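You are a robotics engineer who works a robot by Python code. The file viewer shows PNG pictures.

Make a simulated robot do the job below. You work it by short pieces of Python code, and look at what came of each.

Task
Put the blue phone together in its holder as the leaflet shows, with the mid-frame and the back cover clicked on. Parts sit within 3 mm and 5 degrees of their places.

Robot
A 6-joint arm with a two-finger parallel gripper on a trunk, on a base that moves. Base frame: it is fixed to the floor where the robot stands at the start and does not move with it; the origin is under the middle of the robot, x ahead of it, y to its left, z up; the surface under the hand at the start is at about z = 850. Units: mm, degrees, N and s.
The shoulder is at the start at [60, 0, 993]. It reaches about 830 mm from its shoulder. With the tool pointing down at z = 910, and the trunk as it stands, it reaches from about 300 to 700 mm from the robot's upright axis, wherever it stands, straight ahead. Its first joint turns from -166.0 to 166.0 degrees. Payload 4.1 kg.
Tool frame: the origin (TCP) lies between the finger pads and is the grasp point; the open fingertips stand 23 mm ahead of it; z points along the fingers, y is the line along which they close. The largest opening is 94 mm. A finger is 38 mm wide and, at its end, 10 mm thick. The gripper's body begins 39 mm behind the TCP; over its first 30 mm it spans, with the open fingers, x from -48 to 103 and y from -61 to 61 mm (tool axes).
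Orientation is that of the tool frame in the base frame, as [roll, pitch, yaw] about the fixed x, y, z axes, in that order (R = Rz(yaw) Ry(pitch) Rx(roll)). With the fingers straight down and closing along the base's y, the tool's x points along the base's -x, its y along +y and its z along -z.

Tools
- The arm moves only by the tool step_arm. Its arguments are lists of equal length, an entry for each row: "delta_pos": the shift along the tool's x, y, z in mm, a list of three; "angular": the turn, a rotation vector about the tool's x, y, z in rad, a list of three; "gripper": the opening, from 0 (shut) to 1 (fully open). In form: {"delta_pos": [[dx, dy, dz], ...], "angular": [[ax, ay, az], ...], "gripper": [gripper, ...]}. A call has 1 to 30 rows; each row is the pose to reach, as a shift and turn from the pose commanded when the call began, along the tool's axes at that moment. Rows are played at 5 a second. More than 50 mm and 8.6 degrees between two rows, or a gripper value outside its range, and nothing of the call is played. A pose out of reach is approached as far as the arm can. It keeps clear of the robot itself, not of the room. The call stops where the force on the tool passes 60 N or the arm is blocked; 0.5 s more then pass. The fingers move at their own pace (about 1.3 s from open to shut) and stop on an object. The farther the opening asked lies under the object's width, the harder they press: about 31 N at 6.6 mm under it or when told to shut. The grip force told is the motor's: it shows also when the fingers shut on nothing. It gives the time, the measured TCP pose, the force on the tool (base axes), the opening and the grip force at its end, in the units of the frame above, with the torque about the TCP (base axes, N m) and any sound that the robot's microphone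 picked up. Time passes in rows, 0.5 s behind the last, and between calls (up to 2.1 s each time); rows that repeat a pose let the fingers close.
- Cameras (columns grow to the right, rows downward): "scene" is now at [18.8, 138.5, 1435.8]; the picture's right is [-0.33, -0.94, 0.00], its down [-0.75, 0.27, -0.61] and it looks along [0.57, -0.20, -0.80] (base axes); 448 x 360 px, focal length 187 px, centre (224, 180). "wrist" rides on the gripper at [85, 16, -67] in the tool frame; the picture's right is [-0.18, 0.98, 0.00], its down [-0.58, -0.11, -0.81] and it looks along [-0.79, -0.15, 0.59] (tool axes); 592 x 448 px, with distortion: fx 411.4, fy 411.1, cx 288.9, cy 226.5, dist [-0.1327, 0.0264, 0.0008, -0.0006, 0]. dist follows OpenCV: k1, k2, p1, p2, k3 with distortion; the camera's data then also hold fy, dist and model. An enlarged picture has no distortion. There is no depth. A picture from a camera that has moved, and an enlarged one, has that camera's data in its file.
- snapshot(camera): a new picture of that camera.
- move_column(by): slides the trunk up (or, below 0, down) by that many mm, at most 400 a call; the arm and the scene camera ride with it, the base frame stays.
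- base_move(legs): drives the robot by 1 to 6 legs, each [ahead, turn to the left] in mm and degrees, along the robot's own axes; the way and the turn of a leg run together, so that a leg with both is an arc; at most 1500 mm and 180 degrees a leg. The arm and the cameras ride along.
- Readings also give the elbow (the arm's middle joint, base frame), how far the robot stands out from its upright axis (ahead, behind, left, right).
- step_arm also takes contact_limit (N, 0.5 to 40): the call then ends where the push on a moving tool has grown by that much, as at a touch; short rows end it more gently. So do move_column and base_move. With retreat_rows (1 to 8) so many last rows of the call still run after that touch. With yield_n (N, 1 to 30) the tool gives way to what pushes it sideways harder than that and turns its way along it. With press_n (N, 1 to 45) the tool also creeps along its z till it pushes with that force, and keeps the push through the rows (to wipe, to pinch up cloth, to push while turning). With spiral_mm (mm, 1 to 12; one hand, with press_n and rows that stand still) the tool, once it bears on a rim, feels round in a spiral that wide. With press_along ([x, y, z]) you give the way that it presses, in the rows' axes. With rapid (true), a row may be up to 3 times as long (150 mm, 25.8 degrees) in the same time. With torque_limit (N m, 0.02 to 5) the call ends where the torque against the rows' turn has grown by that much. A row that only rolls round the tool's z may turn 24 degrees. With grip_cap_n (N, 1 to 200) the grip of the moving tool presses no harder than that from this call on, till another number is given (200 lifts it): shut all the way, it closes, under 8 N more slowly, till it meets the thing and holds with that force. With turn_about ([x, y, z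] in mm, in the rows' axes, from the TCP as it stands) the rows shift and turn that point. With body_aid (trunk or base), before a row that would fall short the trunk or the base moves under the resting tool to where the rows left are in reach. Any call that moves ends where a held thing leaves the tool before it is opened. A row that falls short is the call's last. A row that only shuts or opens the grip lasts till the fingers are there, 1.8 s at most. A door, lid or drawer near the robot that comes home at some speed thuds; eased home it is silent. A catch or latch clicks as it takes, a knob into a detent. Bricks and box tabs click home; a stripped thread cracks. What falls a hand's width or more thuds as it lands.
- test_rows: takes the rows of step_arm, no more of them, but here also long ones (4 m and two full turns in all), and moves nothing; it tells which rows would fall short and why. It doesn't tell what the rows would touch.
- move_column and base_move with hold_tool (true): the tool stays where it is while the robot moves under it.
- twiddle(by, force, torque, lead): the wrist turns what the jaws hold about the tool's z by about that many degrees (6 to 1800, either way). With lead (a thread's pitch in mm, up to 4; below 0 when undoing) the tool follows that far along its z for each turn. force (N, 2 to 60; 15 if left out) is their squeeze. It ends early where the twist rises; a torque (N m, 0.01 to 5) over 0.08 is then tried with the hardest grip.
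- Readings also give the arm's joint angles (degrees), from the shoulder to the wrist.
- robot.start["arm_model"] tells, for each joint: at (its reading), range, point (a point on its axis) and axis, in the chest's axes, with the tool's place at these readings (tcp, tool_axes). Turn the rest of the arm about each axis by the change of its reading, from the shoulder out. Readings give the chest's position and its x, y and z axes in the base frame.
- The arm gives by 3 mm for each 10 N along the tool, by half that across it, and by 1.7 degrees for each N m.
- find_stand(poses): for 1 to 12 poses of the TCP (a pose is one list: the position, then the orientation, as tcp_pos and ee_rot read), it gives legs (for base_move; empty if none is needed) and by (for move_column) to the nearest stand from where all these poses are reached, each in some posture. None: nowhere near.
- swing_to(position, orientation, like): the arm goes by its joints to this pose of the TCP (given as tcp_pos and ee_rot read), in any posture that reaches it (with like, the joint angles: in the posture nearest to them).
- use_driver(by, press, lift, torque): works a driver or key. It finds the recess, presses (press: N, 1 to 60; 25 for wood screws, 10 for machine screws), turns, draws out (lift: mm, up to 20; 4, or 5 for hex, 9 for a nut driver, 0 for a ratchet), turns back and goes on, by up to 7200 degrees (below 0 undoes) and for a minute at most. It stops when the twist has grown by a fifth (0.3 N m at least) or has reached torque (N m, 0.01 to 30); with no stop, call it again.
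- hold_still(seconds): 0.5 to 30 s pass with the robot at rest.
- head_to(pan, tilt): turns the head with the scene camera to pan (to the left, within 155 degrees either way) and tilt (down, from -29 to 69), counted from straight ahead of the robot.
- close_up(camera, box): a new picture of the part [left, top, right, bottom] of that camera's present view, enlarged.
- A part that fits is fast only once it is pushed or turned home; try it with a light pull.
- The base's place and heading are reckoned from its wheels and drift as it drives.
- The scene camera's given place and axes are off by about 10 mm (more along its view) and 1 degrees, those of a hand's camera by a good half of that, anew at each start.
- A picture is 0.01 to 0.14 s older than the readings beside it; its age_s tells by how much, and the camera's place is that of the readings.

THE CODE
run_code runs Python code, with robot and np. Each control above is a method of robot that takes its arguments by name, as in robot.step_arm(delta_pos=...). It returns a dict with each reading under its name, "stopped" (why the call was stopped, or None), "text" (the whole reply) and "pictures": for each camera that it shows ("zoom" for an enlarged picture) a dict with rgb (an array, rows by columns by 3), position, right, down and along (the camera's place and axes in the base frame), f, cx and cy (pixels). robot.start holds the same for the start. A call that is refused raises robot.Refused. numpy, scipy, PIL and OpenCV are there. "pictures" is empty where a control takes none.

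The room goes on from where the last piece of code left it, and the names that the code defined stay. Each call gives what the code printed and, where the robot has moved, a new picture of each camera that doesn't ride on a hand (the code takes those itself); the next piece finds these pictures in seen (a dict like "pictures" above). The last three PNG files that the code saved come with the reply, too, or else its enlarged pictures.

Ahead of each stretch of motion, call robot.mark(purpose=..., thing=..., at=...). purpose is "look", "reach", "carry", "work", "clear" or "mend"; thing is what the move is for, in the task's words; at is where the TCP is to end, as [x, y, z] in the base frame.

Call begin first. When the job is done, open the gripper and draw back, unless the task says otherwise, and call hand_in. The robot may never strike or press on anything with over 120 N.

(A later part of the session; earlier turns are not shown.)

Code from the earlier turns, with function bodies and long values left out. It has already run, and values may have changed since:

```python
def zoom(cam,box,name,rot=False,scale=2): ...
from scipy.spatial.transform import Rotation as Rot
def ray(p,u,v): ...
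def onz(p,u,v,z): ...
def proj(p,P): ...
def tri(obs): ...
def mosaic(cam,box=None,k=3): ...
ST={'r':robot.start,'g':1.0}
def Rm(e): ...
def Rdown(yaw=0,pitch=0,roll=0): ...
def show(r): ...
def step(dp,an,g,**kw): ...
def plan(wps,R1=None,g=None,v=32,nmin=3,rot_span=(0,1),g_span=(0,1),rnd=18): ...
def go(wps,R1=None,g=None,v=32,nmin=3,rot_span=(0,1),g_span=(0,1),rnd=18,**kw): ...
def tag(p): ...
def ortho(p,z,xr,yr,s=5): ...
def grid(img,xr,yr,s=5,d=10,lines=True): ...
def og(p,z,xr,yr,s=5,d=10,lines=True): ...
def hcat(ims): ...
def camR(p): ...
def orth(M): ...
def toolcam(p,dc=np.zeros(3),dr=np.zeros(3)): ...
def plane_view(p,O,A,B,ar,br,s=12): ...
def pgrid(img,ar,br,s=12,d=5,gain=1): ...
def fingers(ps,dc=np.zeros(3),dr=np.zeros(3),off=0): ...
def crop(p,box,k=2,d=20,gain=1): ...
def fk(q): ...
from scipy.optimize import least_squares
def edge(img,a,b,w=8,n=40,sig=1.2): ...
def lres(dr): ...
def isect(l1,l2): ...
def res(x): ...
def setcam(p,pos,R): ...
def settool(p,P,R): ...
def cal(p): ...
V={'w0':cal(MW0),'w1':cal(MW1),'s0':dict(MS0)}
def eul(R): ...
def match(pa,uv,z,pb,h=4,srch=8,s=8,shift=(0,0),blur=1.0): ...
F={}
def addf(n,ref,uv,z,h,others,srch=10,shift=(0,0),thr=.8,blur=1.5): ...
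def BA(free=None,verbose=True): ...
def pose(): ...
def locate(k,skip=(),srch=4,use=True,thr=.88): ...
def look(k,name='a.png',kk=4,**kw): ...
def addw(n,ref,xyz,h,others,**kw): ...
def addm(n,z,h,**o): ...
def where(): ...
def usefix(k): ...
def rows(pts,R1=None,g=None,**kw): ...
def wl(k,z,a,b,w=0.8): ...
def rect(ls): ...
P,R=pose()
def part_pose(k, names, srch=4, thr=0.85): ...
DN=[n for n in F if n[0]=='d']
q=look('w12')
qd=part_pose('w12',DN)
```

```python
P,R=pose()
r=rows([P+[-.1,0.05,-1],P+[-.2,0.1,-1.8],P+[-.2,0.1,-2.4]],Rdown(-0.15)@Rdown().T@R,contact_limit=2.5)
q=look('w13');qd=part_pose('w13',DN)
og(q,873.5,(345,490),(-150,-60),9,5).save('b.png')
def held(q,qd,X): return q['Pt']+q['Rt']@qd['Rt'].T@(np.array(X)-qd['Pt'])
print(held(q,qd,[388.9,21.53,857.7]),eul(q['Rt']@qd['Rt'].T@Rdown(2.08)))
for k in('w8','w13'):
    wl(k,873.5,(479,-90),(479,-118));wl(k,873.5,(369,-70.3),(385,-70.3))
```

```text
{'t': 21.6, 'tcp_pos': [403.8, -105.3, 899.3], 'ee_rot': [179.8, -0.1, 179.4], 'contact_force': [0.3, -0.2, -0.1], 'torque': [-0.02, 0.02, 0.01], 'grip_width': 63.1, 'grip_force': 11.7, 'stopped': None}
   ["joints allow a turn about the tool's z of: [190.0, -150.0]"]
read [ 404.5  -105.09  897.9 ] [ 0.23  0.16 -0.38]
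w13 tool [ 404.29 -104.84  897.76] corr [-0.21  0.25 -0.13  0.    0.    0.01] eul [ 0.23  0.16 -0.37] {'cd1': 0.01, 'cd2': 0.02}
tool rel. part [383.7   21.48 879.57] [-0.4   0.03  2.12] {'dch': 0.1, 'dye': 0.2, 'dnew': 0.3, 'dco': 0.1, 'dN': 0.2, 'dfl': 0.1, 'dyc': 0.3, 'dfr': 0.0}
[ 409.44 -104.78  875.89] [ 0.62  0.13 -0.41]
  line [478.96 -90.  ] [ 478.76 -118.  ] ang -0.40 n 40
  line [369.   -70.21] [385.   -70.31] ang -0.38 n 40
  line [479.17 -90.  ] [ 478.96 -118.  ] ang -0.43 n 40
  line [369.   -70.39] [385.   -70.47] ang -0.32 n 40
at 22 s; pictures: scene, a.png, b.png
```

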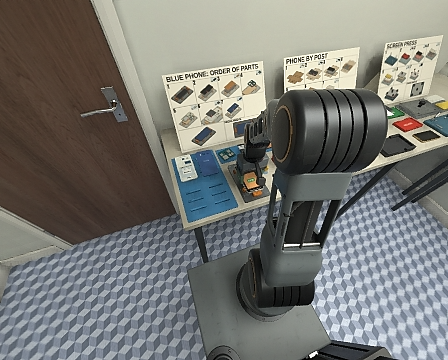

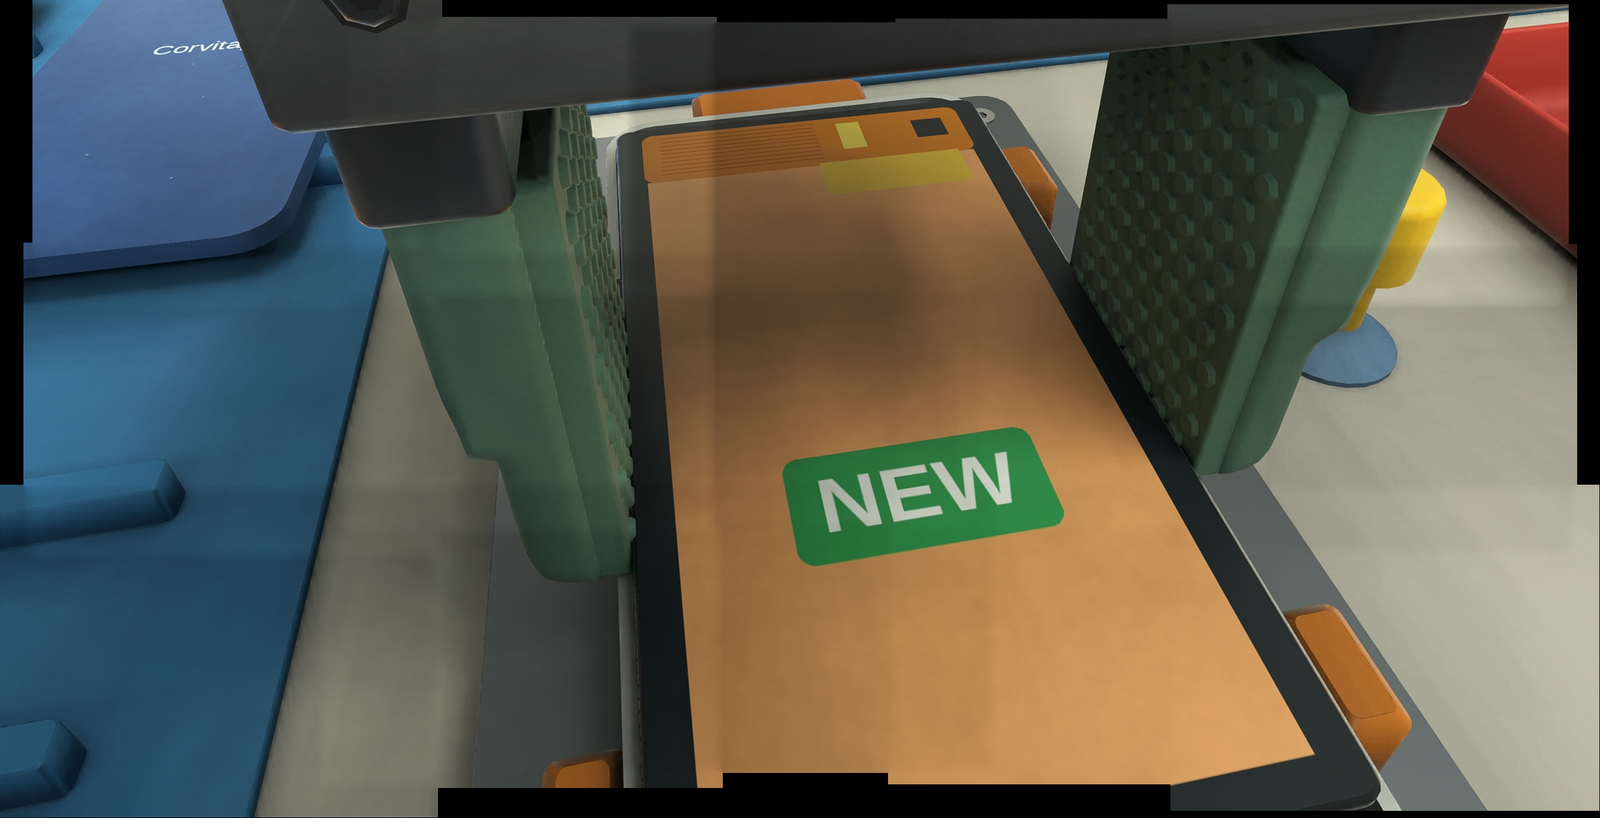

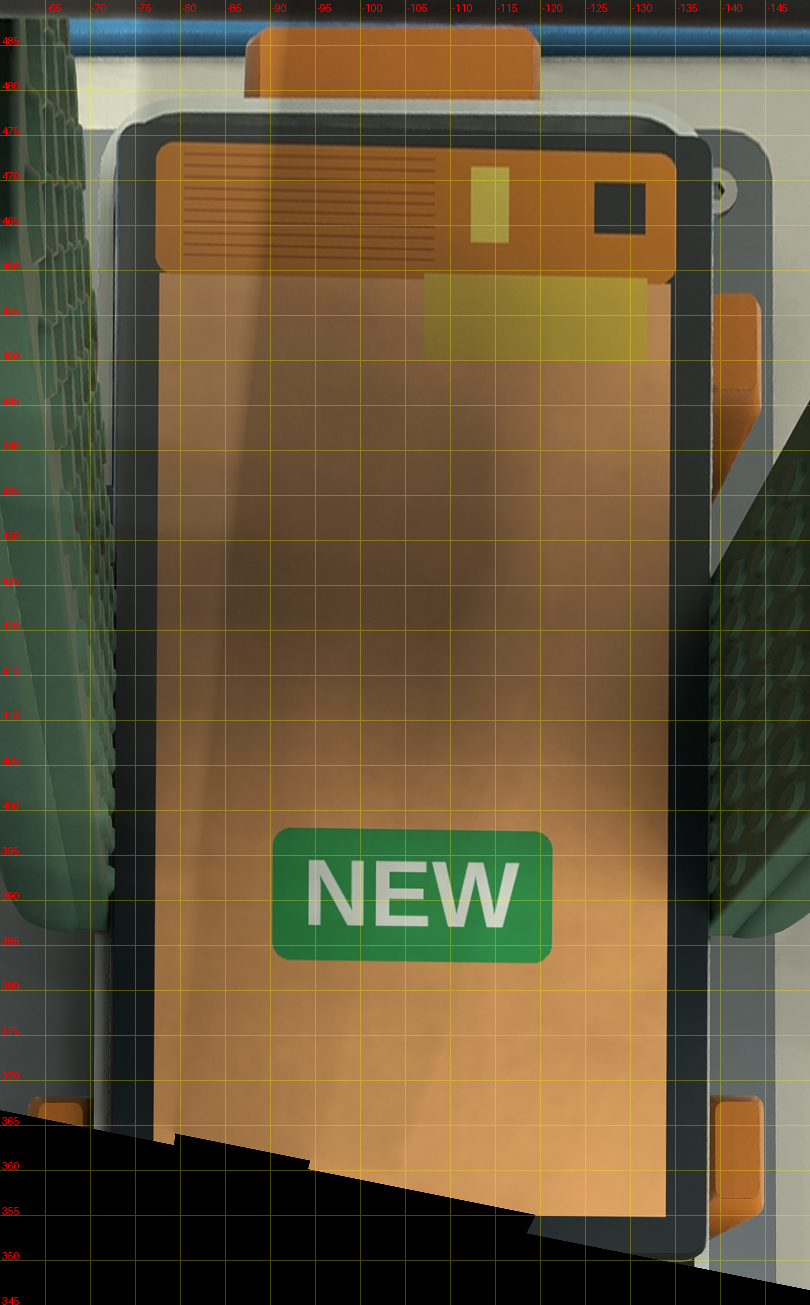

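```python
P,R=pose()
r=rows([P+[.1,0,-1.0]]*3,g=[56/94,56/94,70/94])
q=look('w14')
og(q,870.6,(345,490),(-150,-60),9,5).save('b.png')
```

```text
{'t': 22.9, 'tcp_pos': [405.0, -104.7, 898.0], 'ee_rot': [179.9, -0.2, 179.4], 'contact_force': [0.1, 0.9, -0.4], 'torque': [0.01, -0.02, 0.01], 'grip_width': 72.7, 'grip_force': 0.1, 'stopped': None}
   ['mean force: [-0.01, 0.13, 0.35]', "joints allow a turn about the tool's z of: [190.0, -150.0]"]
read [ 404.66 -103.22  896.89] [ 0.03  0.27 -0.44]
w14 tool [ 405.04 -103.86  897.04] corr [ 0.38 -0.65  0.15  0.08  0.05 -0.12] eul [ 0.12  0.32 -0.56] {'gnl': 0.17, 'gfl': 0.07, 'gfr': 0.26, 'gp1': 0.16, 'gp2': 0.08, 'cd1': 0.05, 'cd2': 0.05}
at 23 s; pictures: scene, a.png, b.png
```

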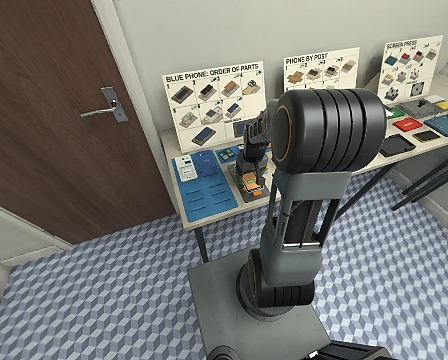

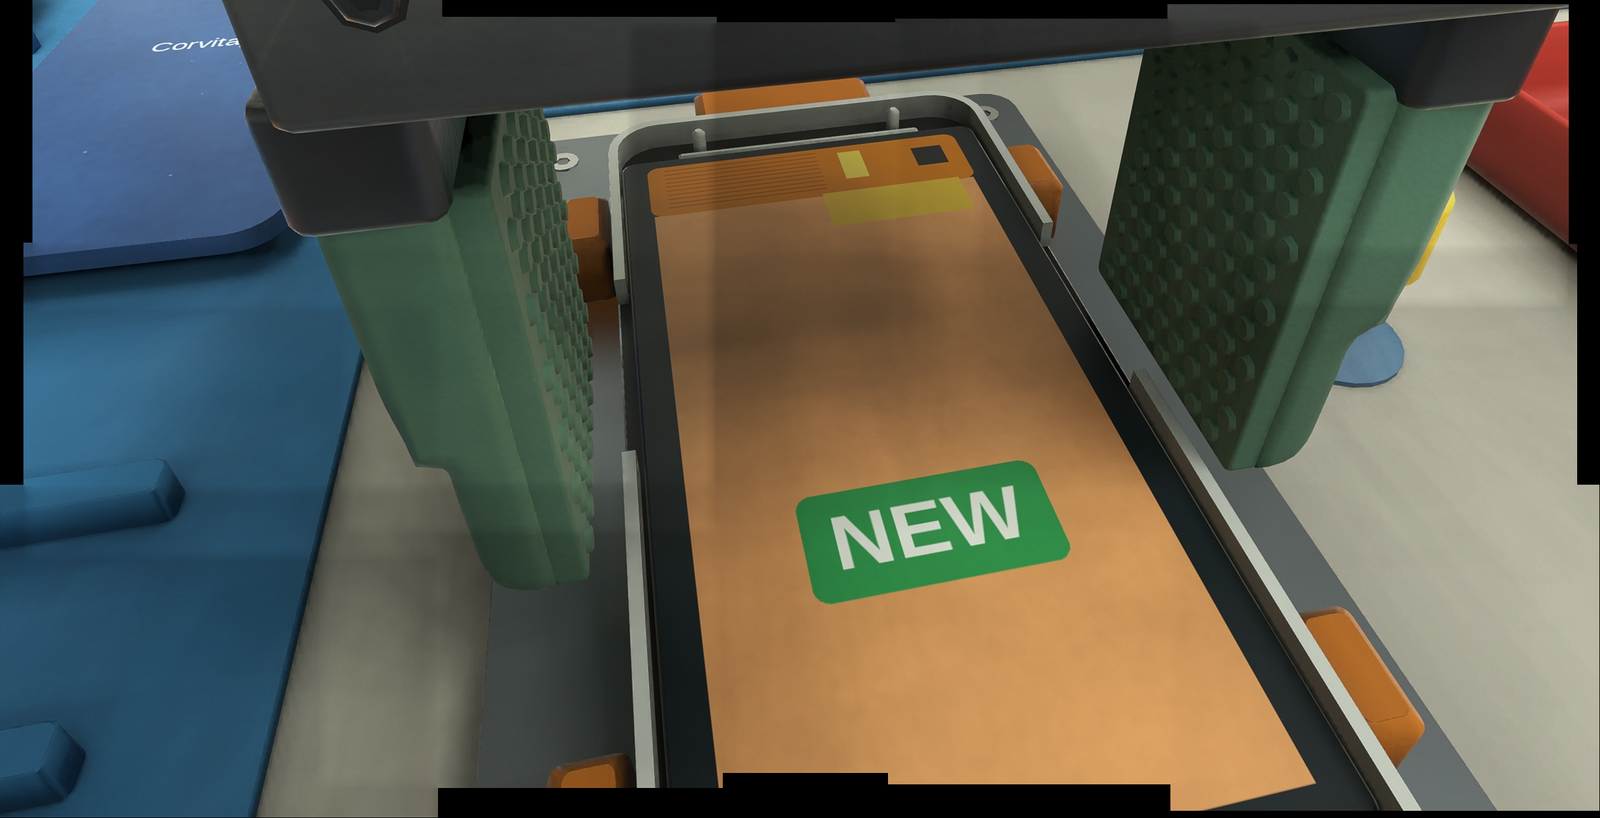

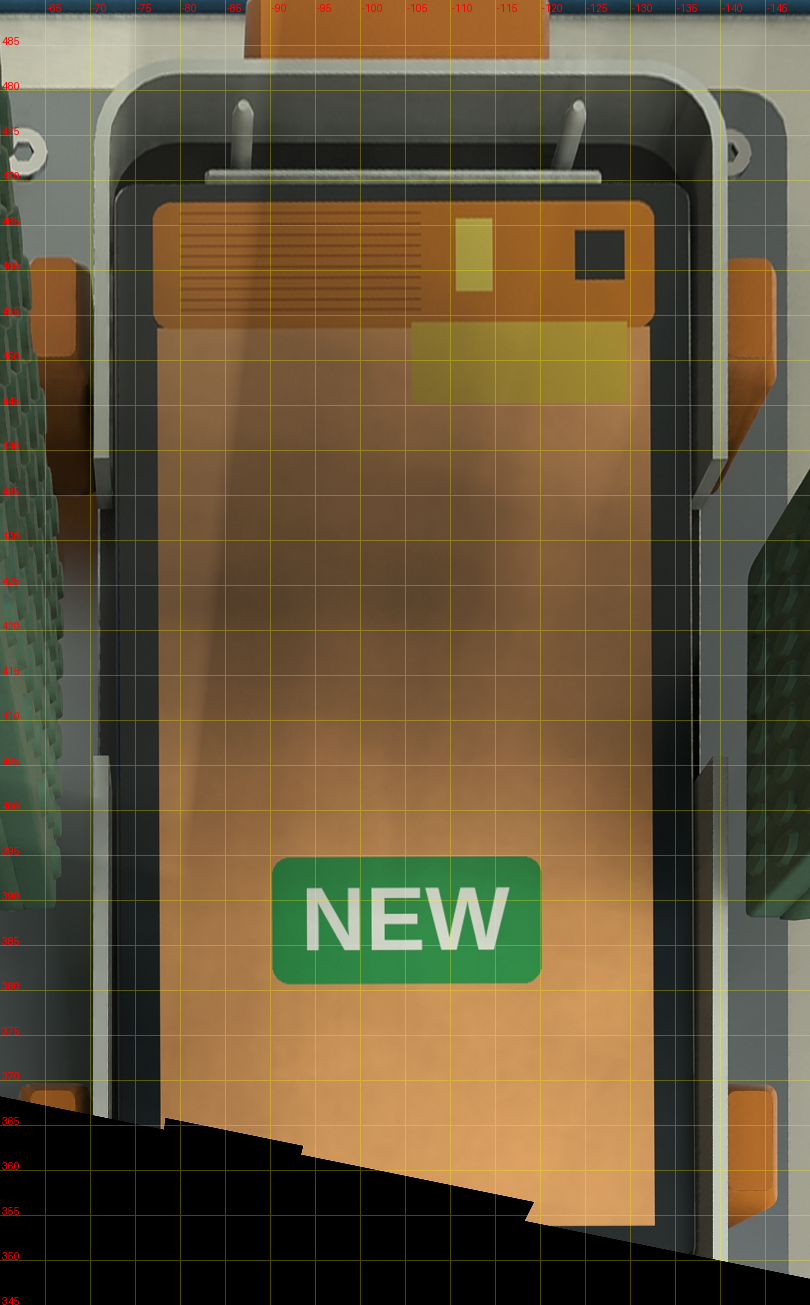

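```python
for n in list(F):
    if n[0]=='g':F.pop(n)
addf('hs2c','w8',proj(V['w8'],[472.4,-141.9,873.3])[0],858.3,1.5,[]);F.pop('hs2c')
locate('w14');q=V['w14']
ST['guess']=(q['Pt']-[409.6,-104.9,870.6]+[388.9,21.53,859.6],Rdown(1.3))
qd=part_pose('w14',DN)
print(held(q,qd,[388.9,21.53,859.6]),eul(q['Rt']@qd['Rt'].T@Rdown(2.08)))
wl('w14',873.5,(479,-90),(479,-118));wl('w14',873.5,(369,-70.6),(400,-70.6));wl('w14',873.5,(372,-138.9),(385,-138.9))
hcat([og(V['w0'],858.5,(520,605),(-120,-30),10,5),og(V['w8'],858.5,(520,605),(-120,-30),10,5)]).save('a.png')
hcat([og(V['w1'],858.5,(520,605),(-120,-30),10,5),og(V['s0'],858.5,(520,605),(-120,-30),10,5)]).save('b.png')
```

```text
w14 tool [ 405.09 -104.01  897.14] corr [ 0.44 -0.79  0.25  0.01 -0.01 -0.03] eul [ 0.04  0.26 -0.47] {'cd1': 0.04, 'cd2': 0.03}
tool rel. part [384.44  22.42 885.55] [0.09 0.21 1.29] {'dch': 0.1, 'dye': 0.2, 'dnew': 0.3, 'dco': 0.1, 'dN': 0.2, 'dfl': 0.2, 'dyc': 0.8, 'dfr': 0.1}
[ 409.5  -105.06  871.19] [-0.04  0.05  0.32]
  line [479.15 -90.  ] [ 479.18 -118.  ] ang 0.06 n 40
  line [369.   -70.78] [400.   -70.78] ang 0.00 n 40
  line [ 372.   -139.33] [ 385.   -139.33] ang 0.00 n 40
at 23 s; pictures: a.png, b.png
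```

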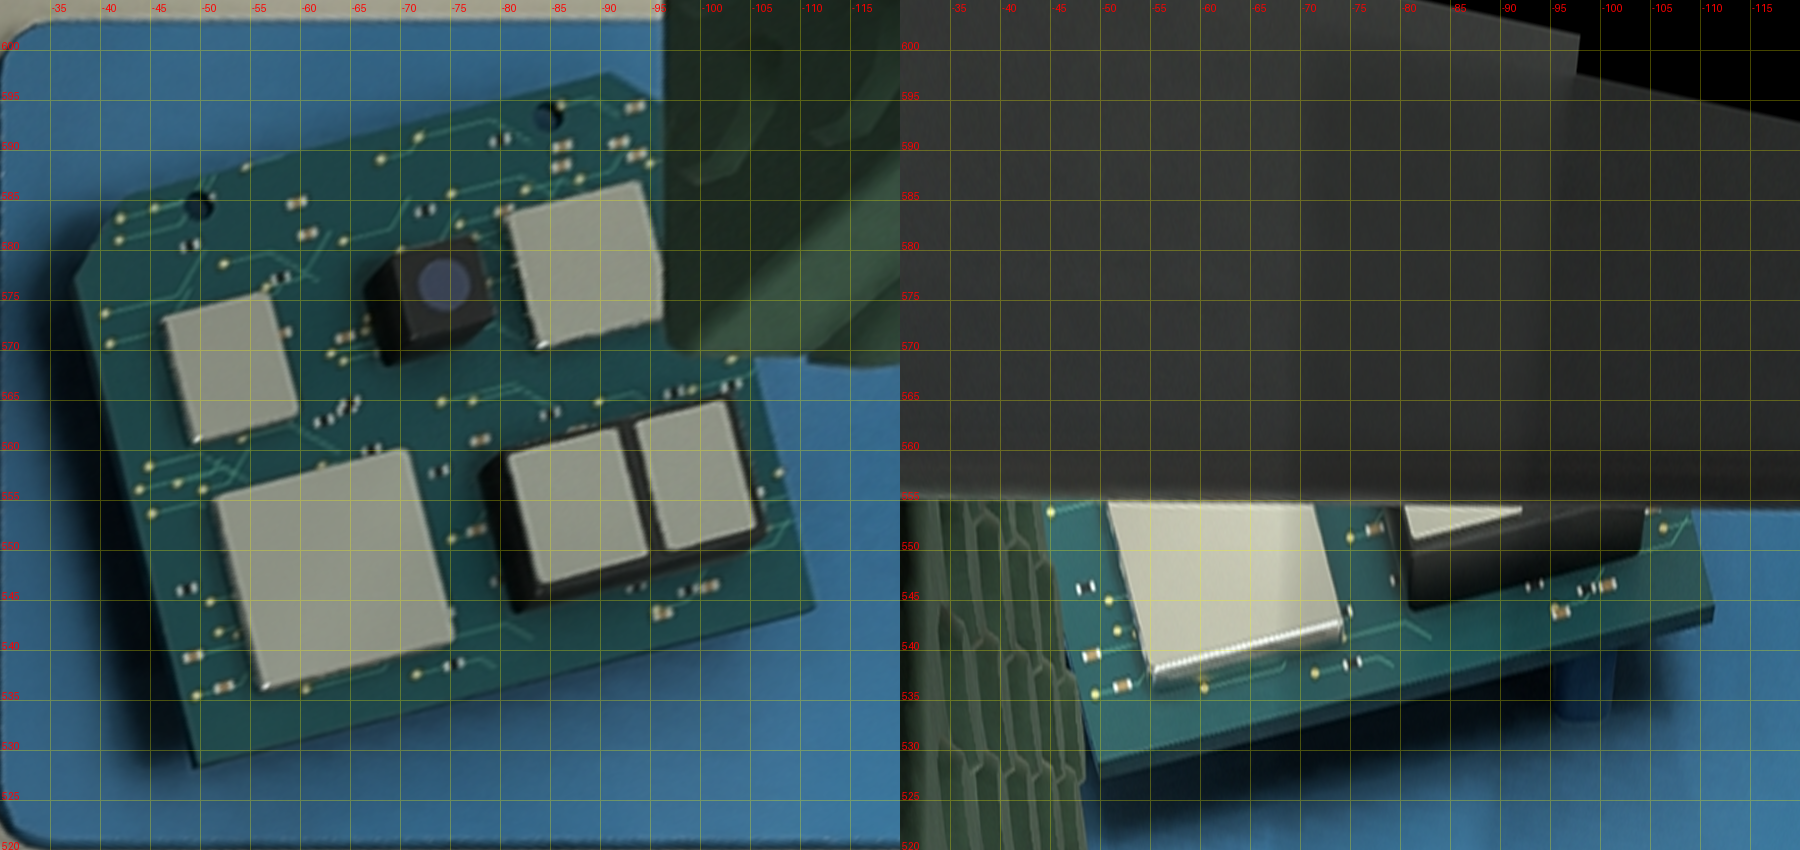

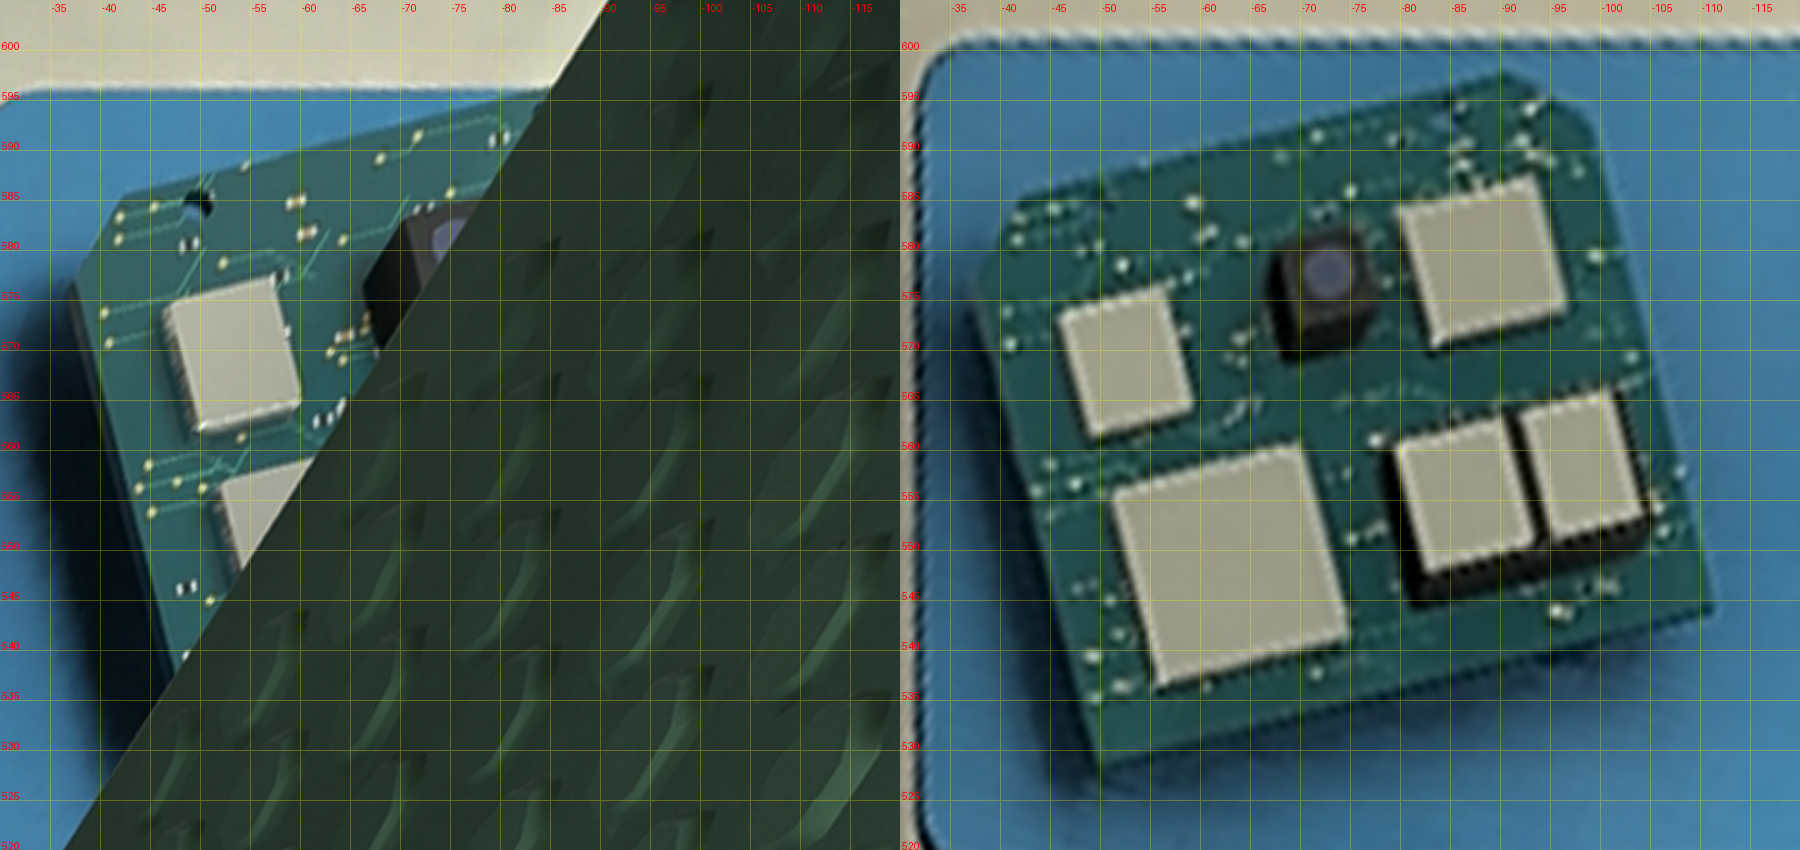

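```python
for n,xy,h in [('b1',(537,-51),3),('b2',(538,-73.5),2.5),('b3',(545,-98.5),2.6),('b4',(556.5,-46.5),3.5),('b5',(582.5,-61),4),('b6',(589,-72),4.5),('b7',(564,-79),3.5),('b8',(591,-89),3.8),('b9',(563,-64),3)]:
    addw(n,'w0',[*xy,858.5],h,['w1','w8'],srch=1.5)
    F[n]['X']=onz(V['w0'],*F[n]['obs']['w0'],858.55)
F['bco']['gone']=True
usefix('w14')
robot.mark(purpose='reach',thing='main board',at=[544.2,-78.8,879.8])
r=go([[405,-104,920],[544.2,-78.76,915],[544.2,-78.76,884.5]],Rdown(14.37),rnd=20,rot_span=(.1,.85))
q=look('w15')
og(q,858.55,(520,605),(-120,-30),12,5).save('b.png')
```

```text
b1 w1 0.44; b1 w8 0.98; 
b2 w1 0; b2 w8 0.66; 
b3 w1 0.23; b3 w8 0.97; 
b4 w1 0.98; b4 w8 0.18; 
b5 w1 0.99; b5 w8 0; 
b6 w1 0.93; b6 w8 0; 
b7 w1 0; b7 w8 0; 
b8 w1 0; b8 w8 0; 
b9 w1 0.6; b9 w8 0; 
{'t': 25.2, 'tcp_pos': [543.0, -77.5, 885.9], 'ee_rot': [180.0, -0.1, -165.7], 'contact_force': [0.0, 0.7, 0.8], 'torque': [-0.01, -0.01, -0.04], 'grip_width': 69.7, 'grip_force': 0.1, 'stopped': None}
   ["joints allow a turn about the tool's z of: [190.0, -150.0]"]
read [545.07 -76.55 885.97] [-0.07 -0.03 14.38]
w15 tool [544.08 -76.8  884.93] corr [-0.98 -0.25 -1.04  0.07  0.1   0.05] eul [ 0.03  0.04 14.43] {'cfl': 0.04, 'ctx': 0.09, 'bsh': 0.26, 'mat2': 0.57, 'bs2': 0.09, 'bsc': 0.1, 'b1': 0.03, 'b2': 0.07, 'b3': 0.03, 'b4': 0.01, 'b5': 0.03, 'b6': 0.02}
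at 25 s; pictures: scene, a.png, b.png
```

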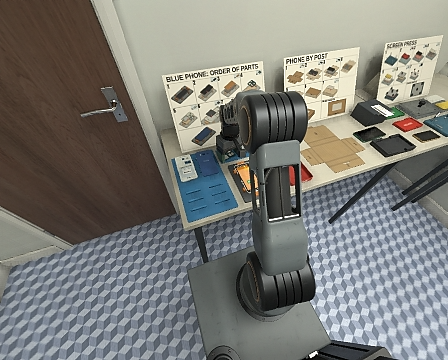

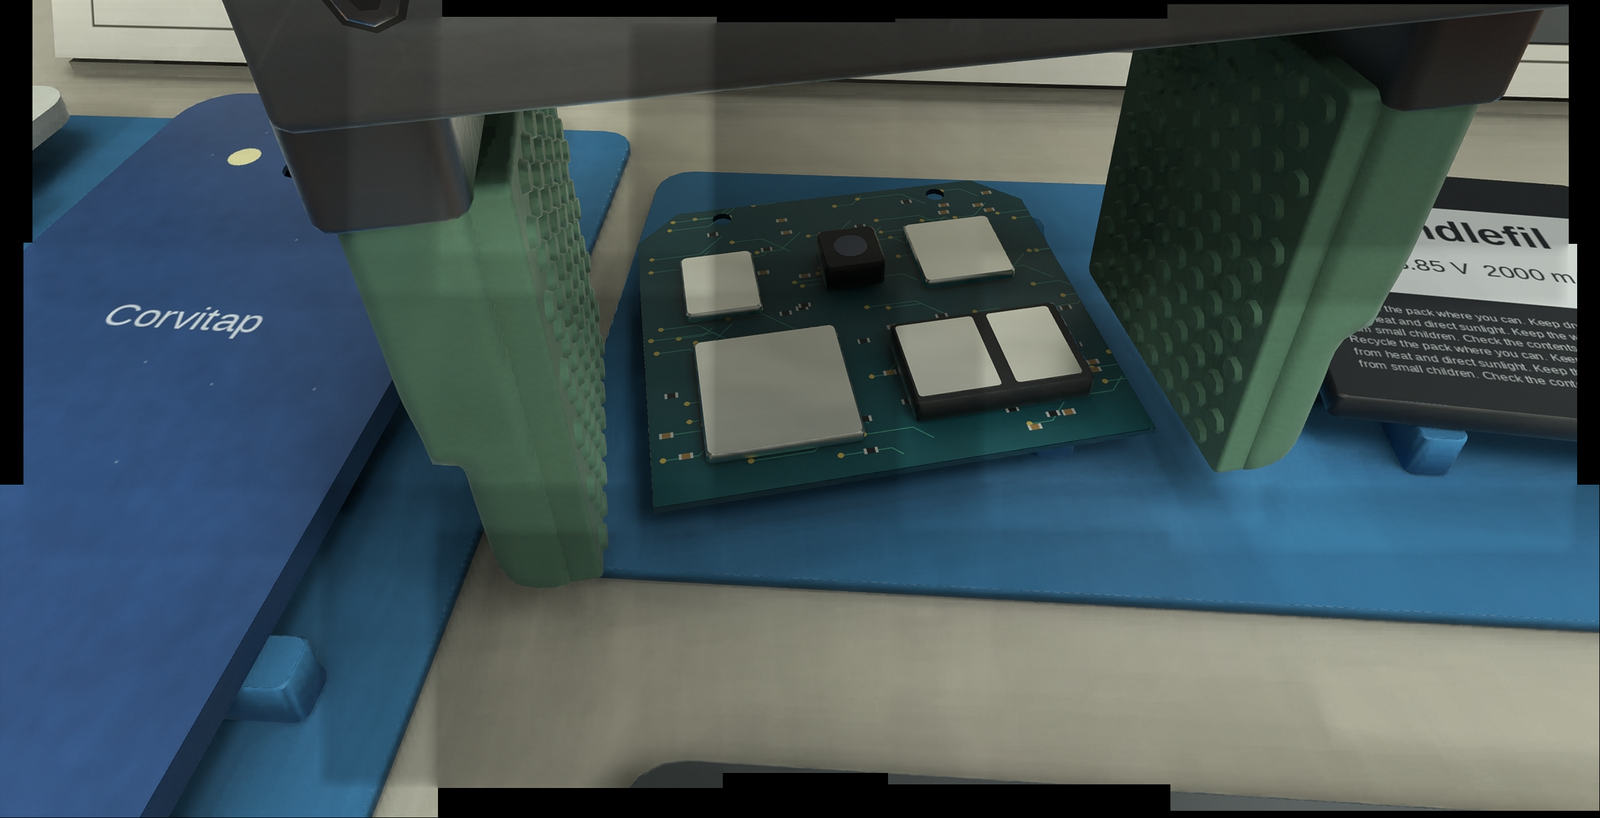

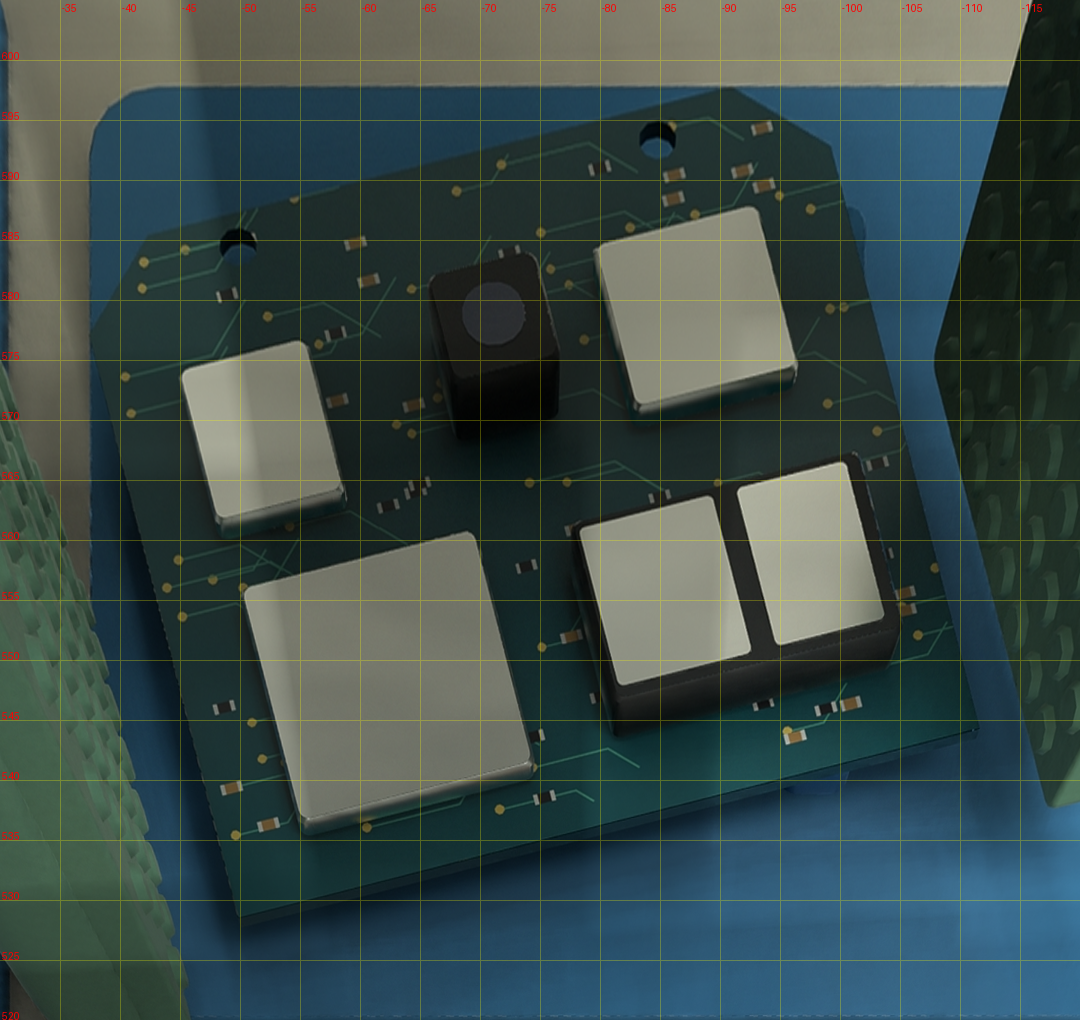

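```python
for n in list(F):
    if n[0]=='b' or n=='mat2':F.pop(n)
for n,xy,h in [('b1',(537.5,-51),2.6),('b2',(538,-73.8),2.3),('b3',(545,-98.5),2.6),('b4',(556.5,-46),3),('b5',(582.8,-60),3),('b6',(590,-70),3),('b7',(564.8,-76),2.6),('b8',(591.7,-92.7),3),('b9',(563.8,-63.6),2.6),('b10',(579.5,-50.5),2.6),('b11',(589.8,-86),1.8)]:
    F[n]={'obs':{'w15':proj(V['w15'],[*xy,858.55])[0]},'h':h,'ref':'w15','X':np.array([*xy,858.55])}
BN=[n for n in F if n[0]=='b']
HOLES=np.array([[584.45,-49.8,858.55],[593.35,-84.75,858.55]])
P,R=pose()
r=rows([P+[.3,-1.0,-1.5],P+[.4,-1.6,-3.8],P+[.4,-1.6,-5.1]])
q=look('w16')
```

```text
{'t': 26.1, 'tcp_pos': [543.6, -79.7, 881.2], 'ee_rot': [180.0, -0.1, -165.7], 'contact_force': [0.6, 0.1, -0.1], 'torque': [0.03, 0.0, 0.03], 'grip_width': 69.7, 'grip_force': 0.2, 'stopped': None}
   ["joints allow a turn about the tool's z of: [190.0, -140.0]"]
read [543.92 -78.82 880.28] [ 0.01  0.08 14.37]
w16 tool [544.77 -79.29 880.2 ] corr [ 0.86 -0.47 -0.08  0.01 -0.01  0.02] eul [ 0.02  0.07 14.39] {'cfl': 0.01, 'ctx': 0.03, 'b1': 0.03, 'b2': 0.03, 'b3': 0.02, 'b4': 0.04, 'b5': 0.01, 'b6': 0.02, 'b7': 0.02, 'b8': 0.03, 'b9': 0.03, 'b11': 0.03}
at 26 s; pictures: scene, a.png
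```

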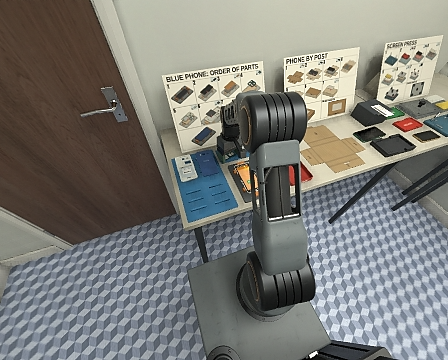

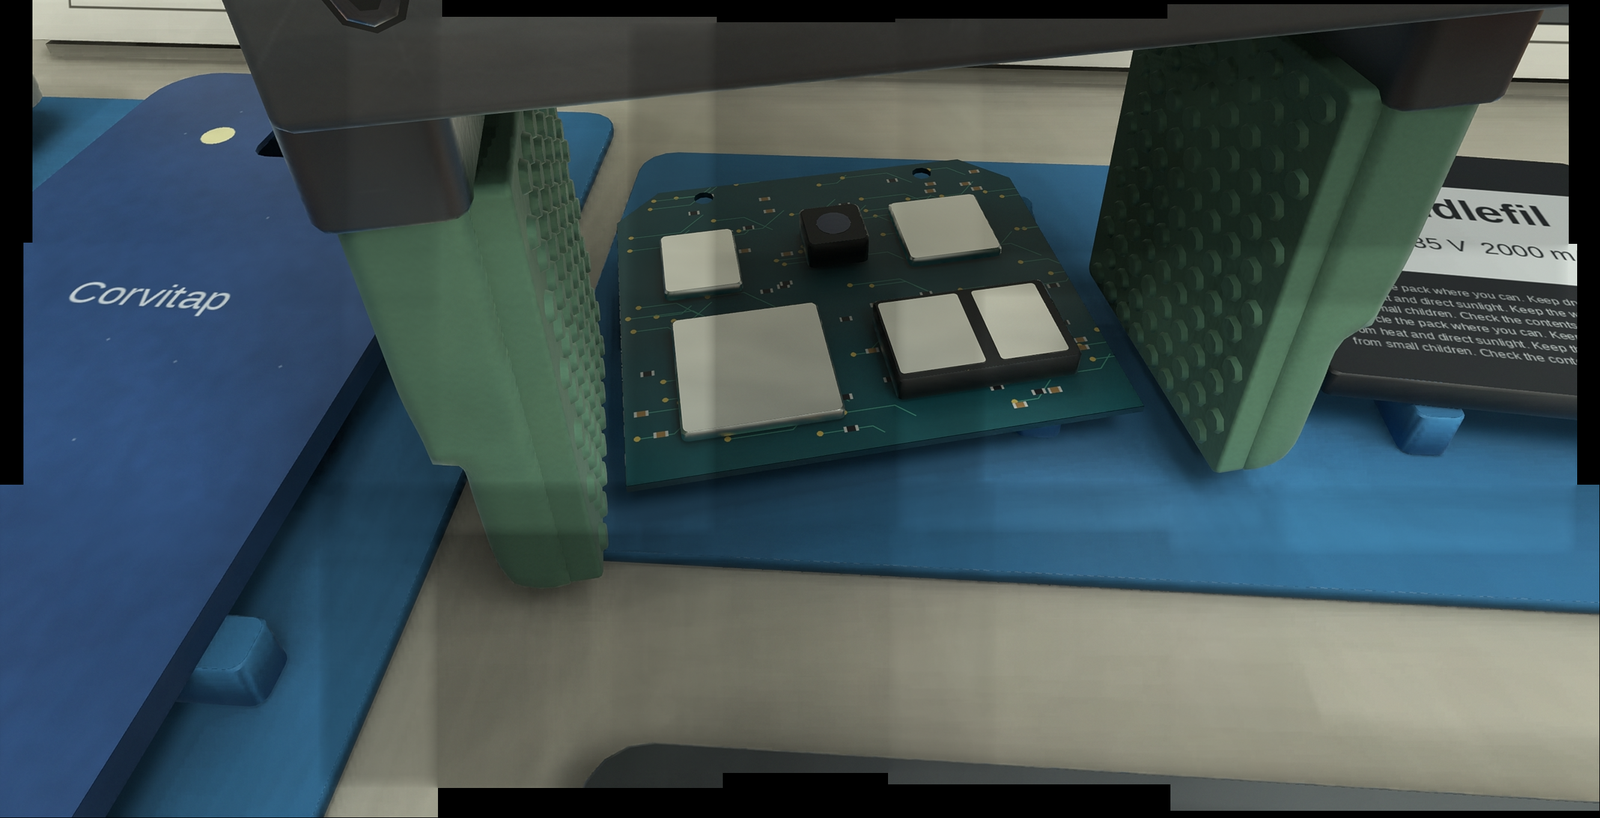

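```python
P,R=pose()
r=rows([P+[0,0,-.5]]*3,g=56/94,grip_cap_n=12)
q=look('w17',skip=('b',))
ST['guess']=(V['w16']['Pt'],V['w16']['Rt']);qb=part_pose('w17',BN)
print('holes in tool',(HOLES-qb['Pt'])@qb['Rt'])
hcat([og(V['w8'],873.5,(462,484),(-130,-80),18,2),og(V['w14'],873.95,(462,484),(-130,-80),18,2)]).save('b.png')
```

```text
{'t': 27.5, 'tcp_pos': [545.2, -80.2, 882.0], 'ee_rot': [180.0, 0.0, -165.7], 'contact_force': [0.5, -0.5, 0.9], 'torque': [0.01, -0.03, 0.05], 'grip_width': 63.1, 'grip_force': 11.4, 'stopped': None}
   ['mean force: [0.06, -0.82, 0.02]', "joints allow a turn about the tool's z of: [190.0, -140.0]"]
read [544.28 -79.28 879.98] [-0.08 -0.04 14.44]
w17 tool [544.61 -79.35 879.77] corr [ 0.34 -0.07 -0.21 -0.01  0.03 -0.02] eul [-0.08 -0.01 14.41] {'cfl': 0.06, 'ctx': 0.05}
tool rel. part [544.75 -78.96 879.09] [ 1.03  0.02 14.41] {'b1': 0.0, 'b2': 0.2, 'b3': 0.1, 'b4': 0.3, 'b5': 0.1, 'b6': 0.2, 'b7': 0.2, 'b8': 0.1, 'b9': 0.3, 'b10': 0.2, 'b11': 0.1}
holes in tool [[-45.71  18.    20.85]
 [-45.64 -18.06  20.2 ]]
at 28 s; pictures: scene, a.png, b.png
```

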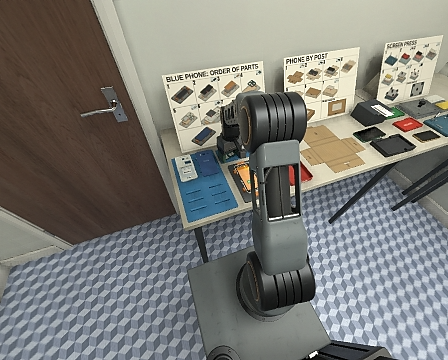

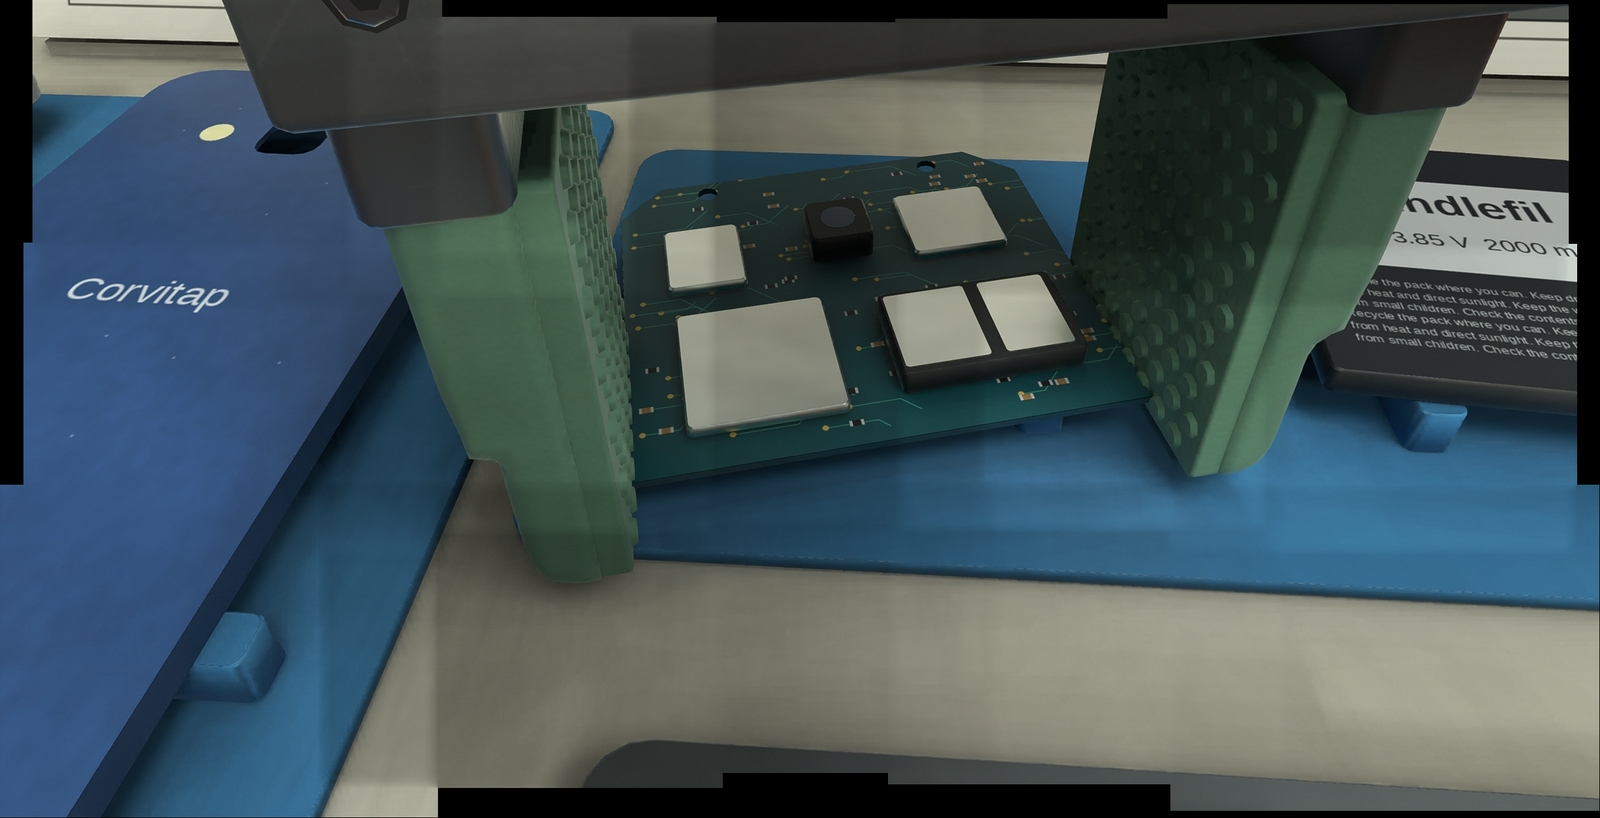

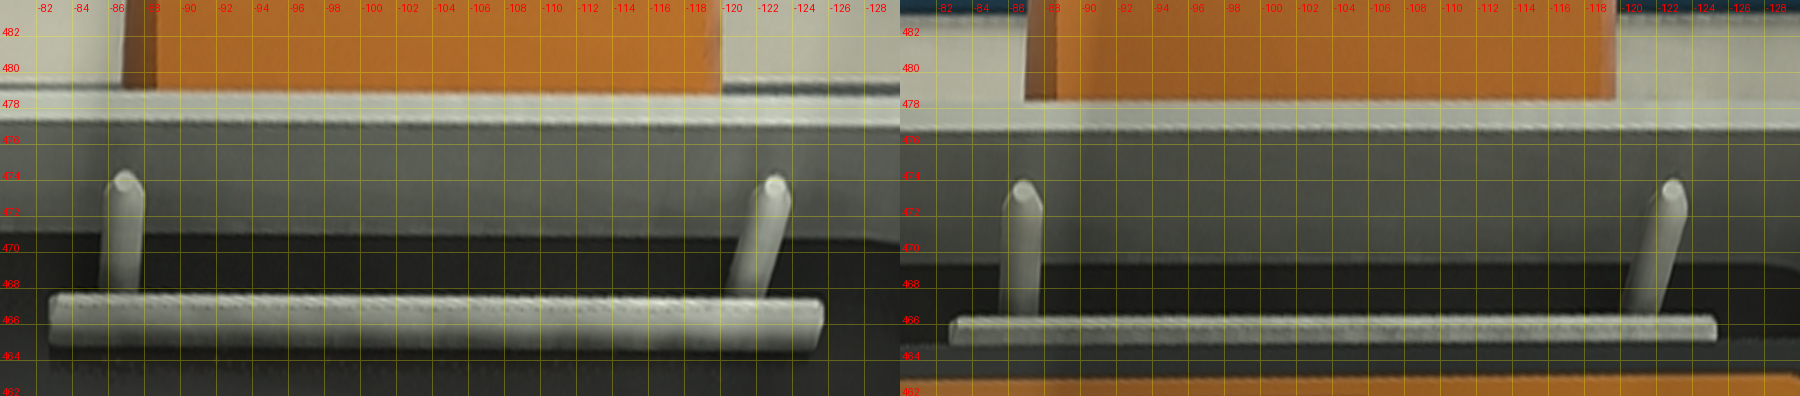

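```python
for n in BN:F[n]['gone']=True
def mk(n,k,xyz,h,zo=None):
    uv=proj(V[k],[xyz[0],xyz[1],xyz[2] if zo is None else zo])[0]
    F[n]={'obs':{k:uv},'h':h,'ref':k,'X':onz(V[k],*uv,xyz[2])}
mk('e1','w14',(390.5,-95,871.15),4.2);mk('e2','w14',(390.5,-105,871.15),4.2);mk('e3','w14',(390.5,-116,871.15),4.2)
mk('gnl','w14',(403,-71.6,873.95),1.3);mk('gnr','w14',(403,-138.2,873.95),1.1)
mk('gcl','w14',(475.3,-74,873.95),2.2);mk('gcr','w14',(475.5,-135.5,873.95),2.2)
mk('gp1','w14',(473.4,-86.85,873.95),1.2);mk('gp2','w14',(473.45,-122.9,873.95),1.2)
Rb=Rdown(0.1,7);hm=np.array([-45.68,-0.03,21.0])
Tb=np.array([473.3,-104.87,0])-Rb@hm;Tb[2]=874.2-(Rb@[-18.7,0,23])[2];print(Tb,Tb+Rb@hm)
robot.mark(purpose='carry',thing='main board',at=[float(x) for x in Tb])
P,R=pose()
r=go([[P[0],P[1],920],[Tb[0],Tb[1],920],Tb+[0,0,5.5]],Rb,rnd=16,rot_span=(.12,.9))
q=look('w18',skip=('c','m','h'));qb=part_pose('w18',BN)
print([held(q,qb,h-[0,0,1]) for h in HOLES])
og(q,873.95,(380,490),(-150,-60),10,5).save('b.png')
```

```text
[ 430.52 -104.91  899.31] [ 473.3  -104.87  872.9 ]
{'t': 29.5, 'tcp_pos': [428.7, -106.0, 905.3], 'ee_rot': [179.9, -7.1, -179.7], 'contact_force': [-0.2, 0.3, -0.4], 'torque': [-0.02, 0.01, 0.01], 'grip_width': 63.1, 'grip_force': 11.5, 'stopped': None}
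   ["joints allow a turn about the tool's z of: [180.0, -150.0]"]
read [ 430.16 -104.99  904.96] [0.15 7.03 0.4 ]
w18 tool [ 430.48 -105.07  904.34] corr [ 0.31 -0.07 -0.61 -0.03  0.03 -0.11] eul [0.12 7.06 0.28] {'e2': 0.02, 'e3': 0.17, 'gnl': 0.45, 'gcl': 0.95}
tool rel. part [544.76 -78.97 879.07] [ 1.03  0.02 14.41] {'b1': 0.1, 'b2': 0.4, 'b3': 0.2, 'b4': 0.2, 'b5': 0.2, 'b7': 0.2, 'b8': 0.1, 'b9': 0.2, 'b11': 0.0}
[array([473.07, -86.83, 877.09]), array([ 473.24, -122.89,  877.67])]
at 30 s; pictures: scene, a.png, b.png
```

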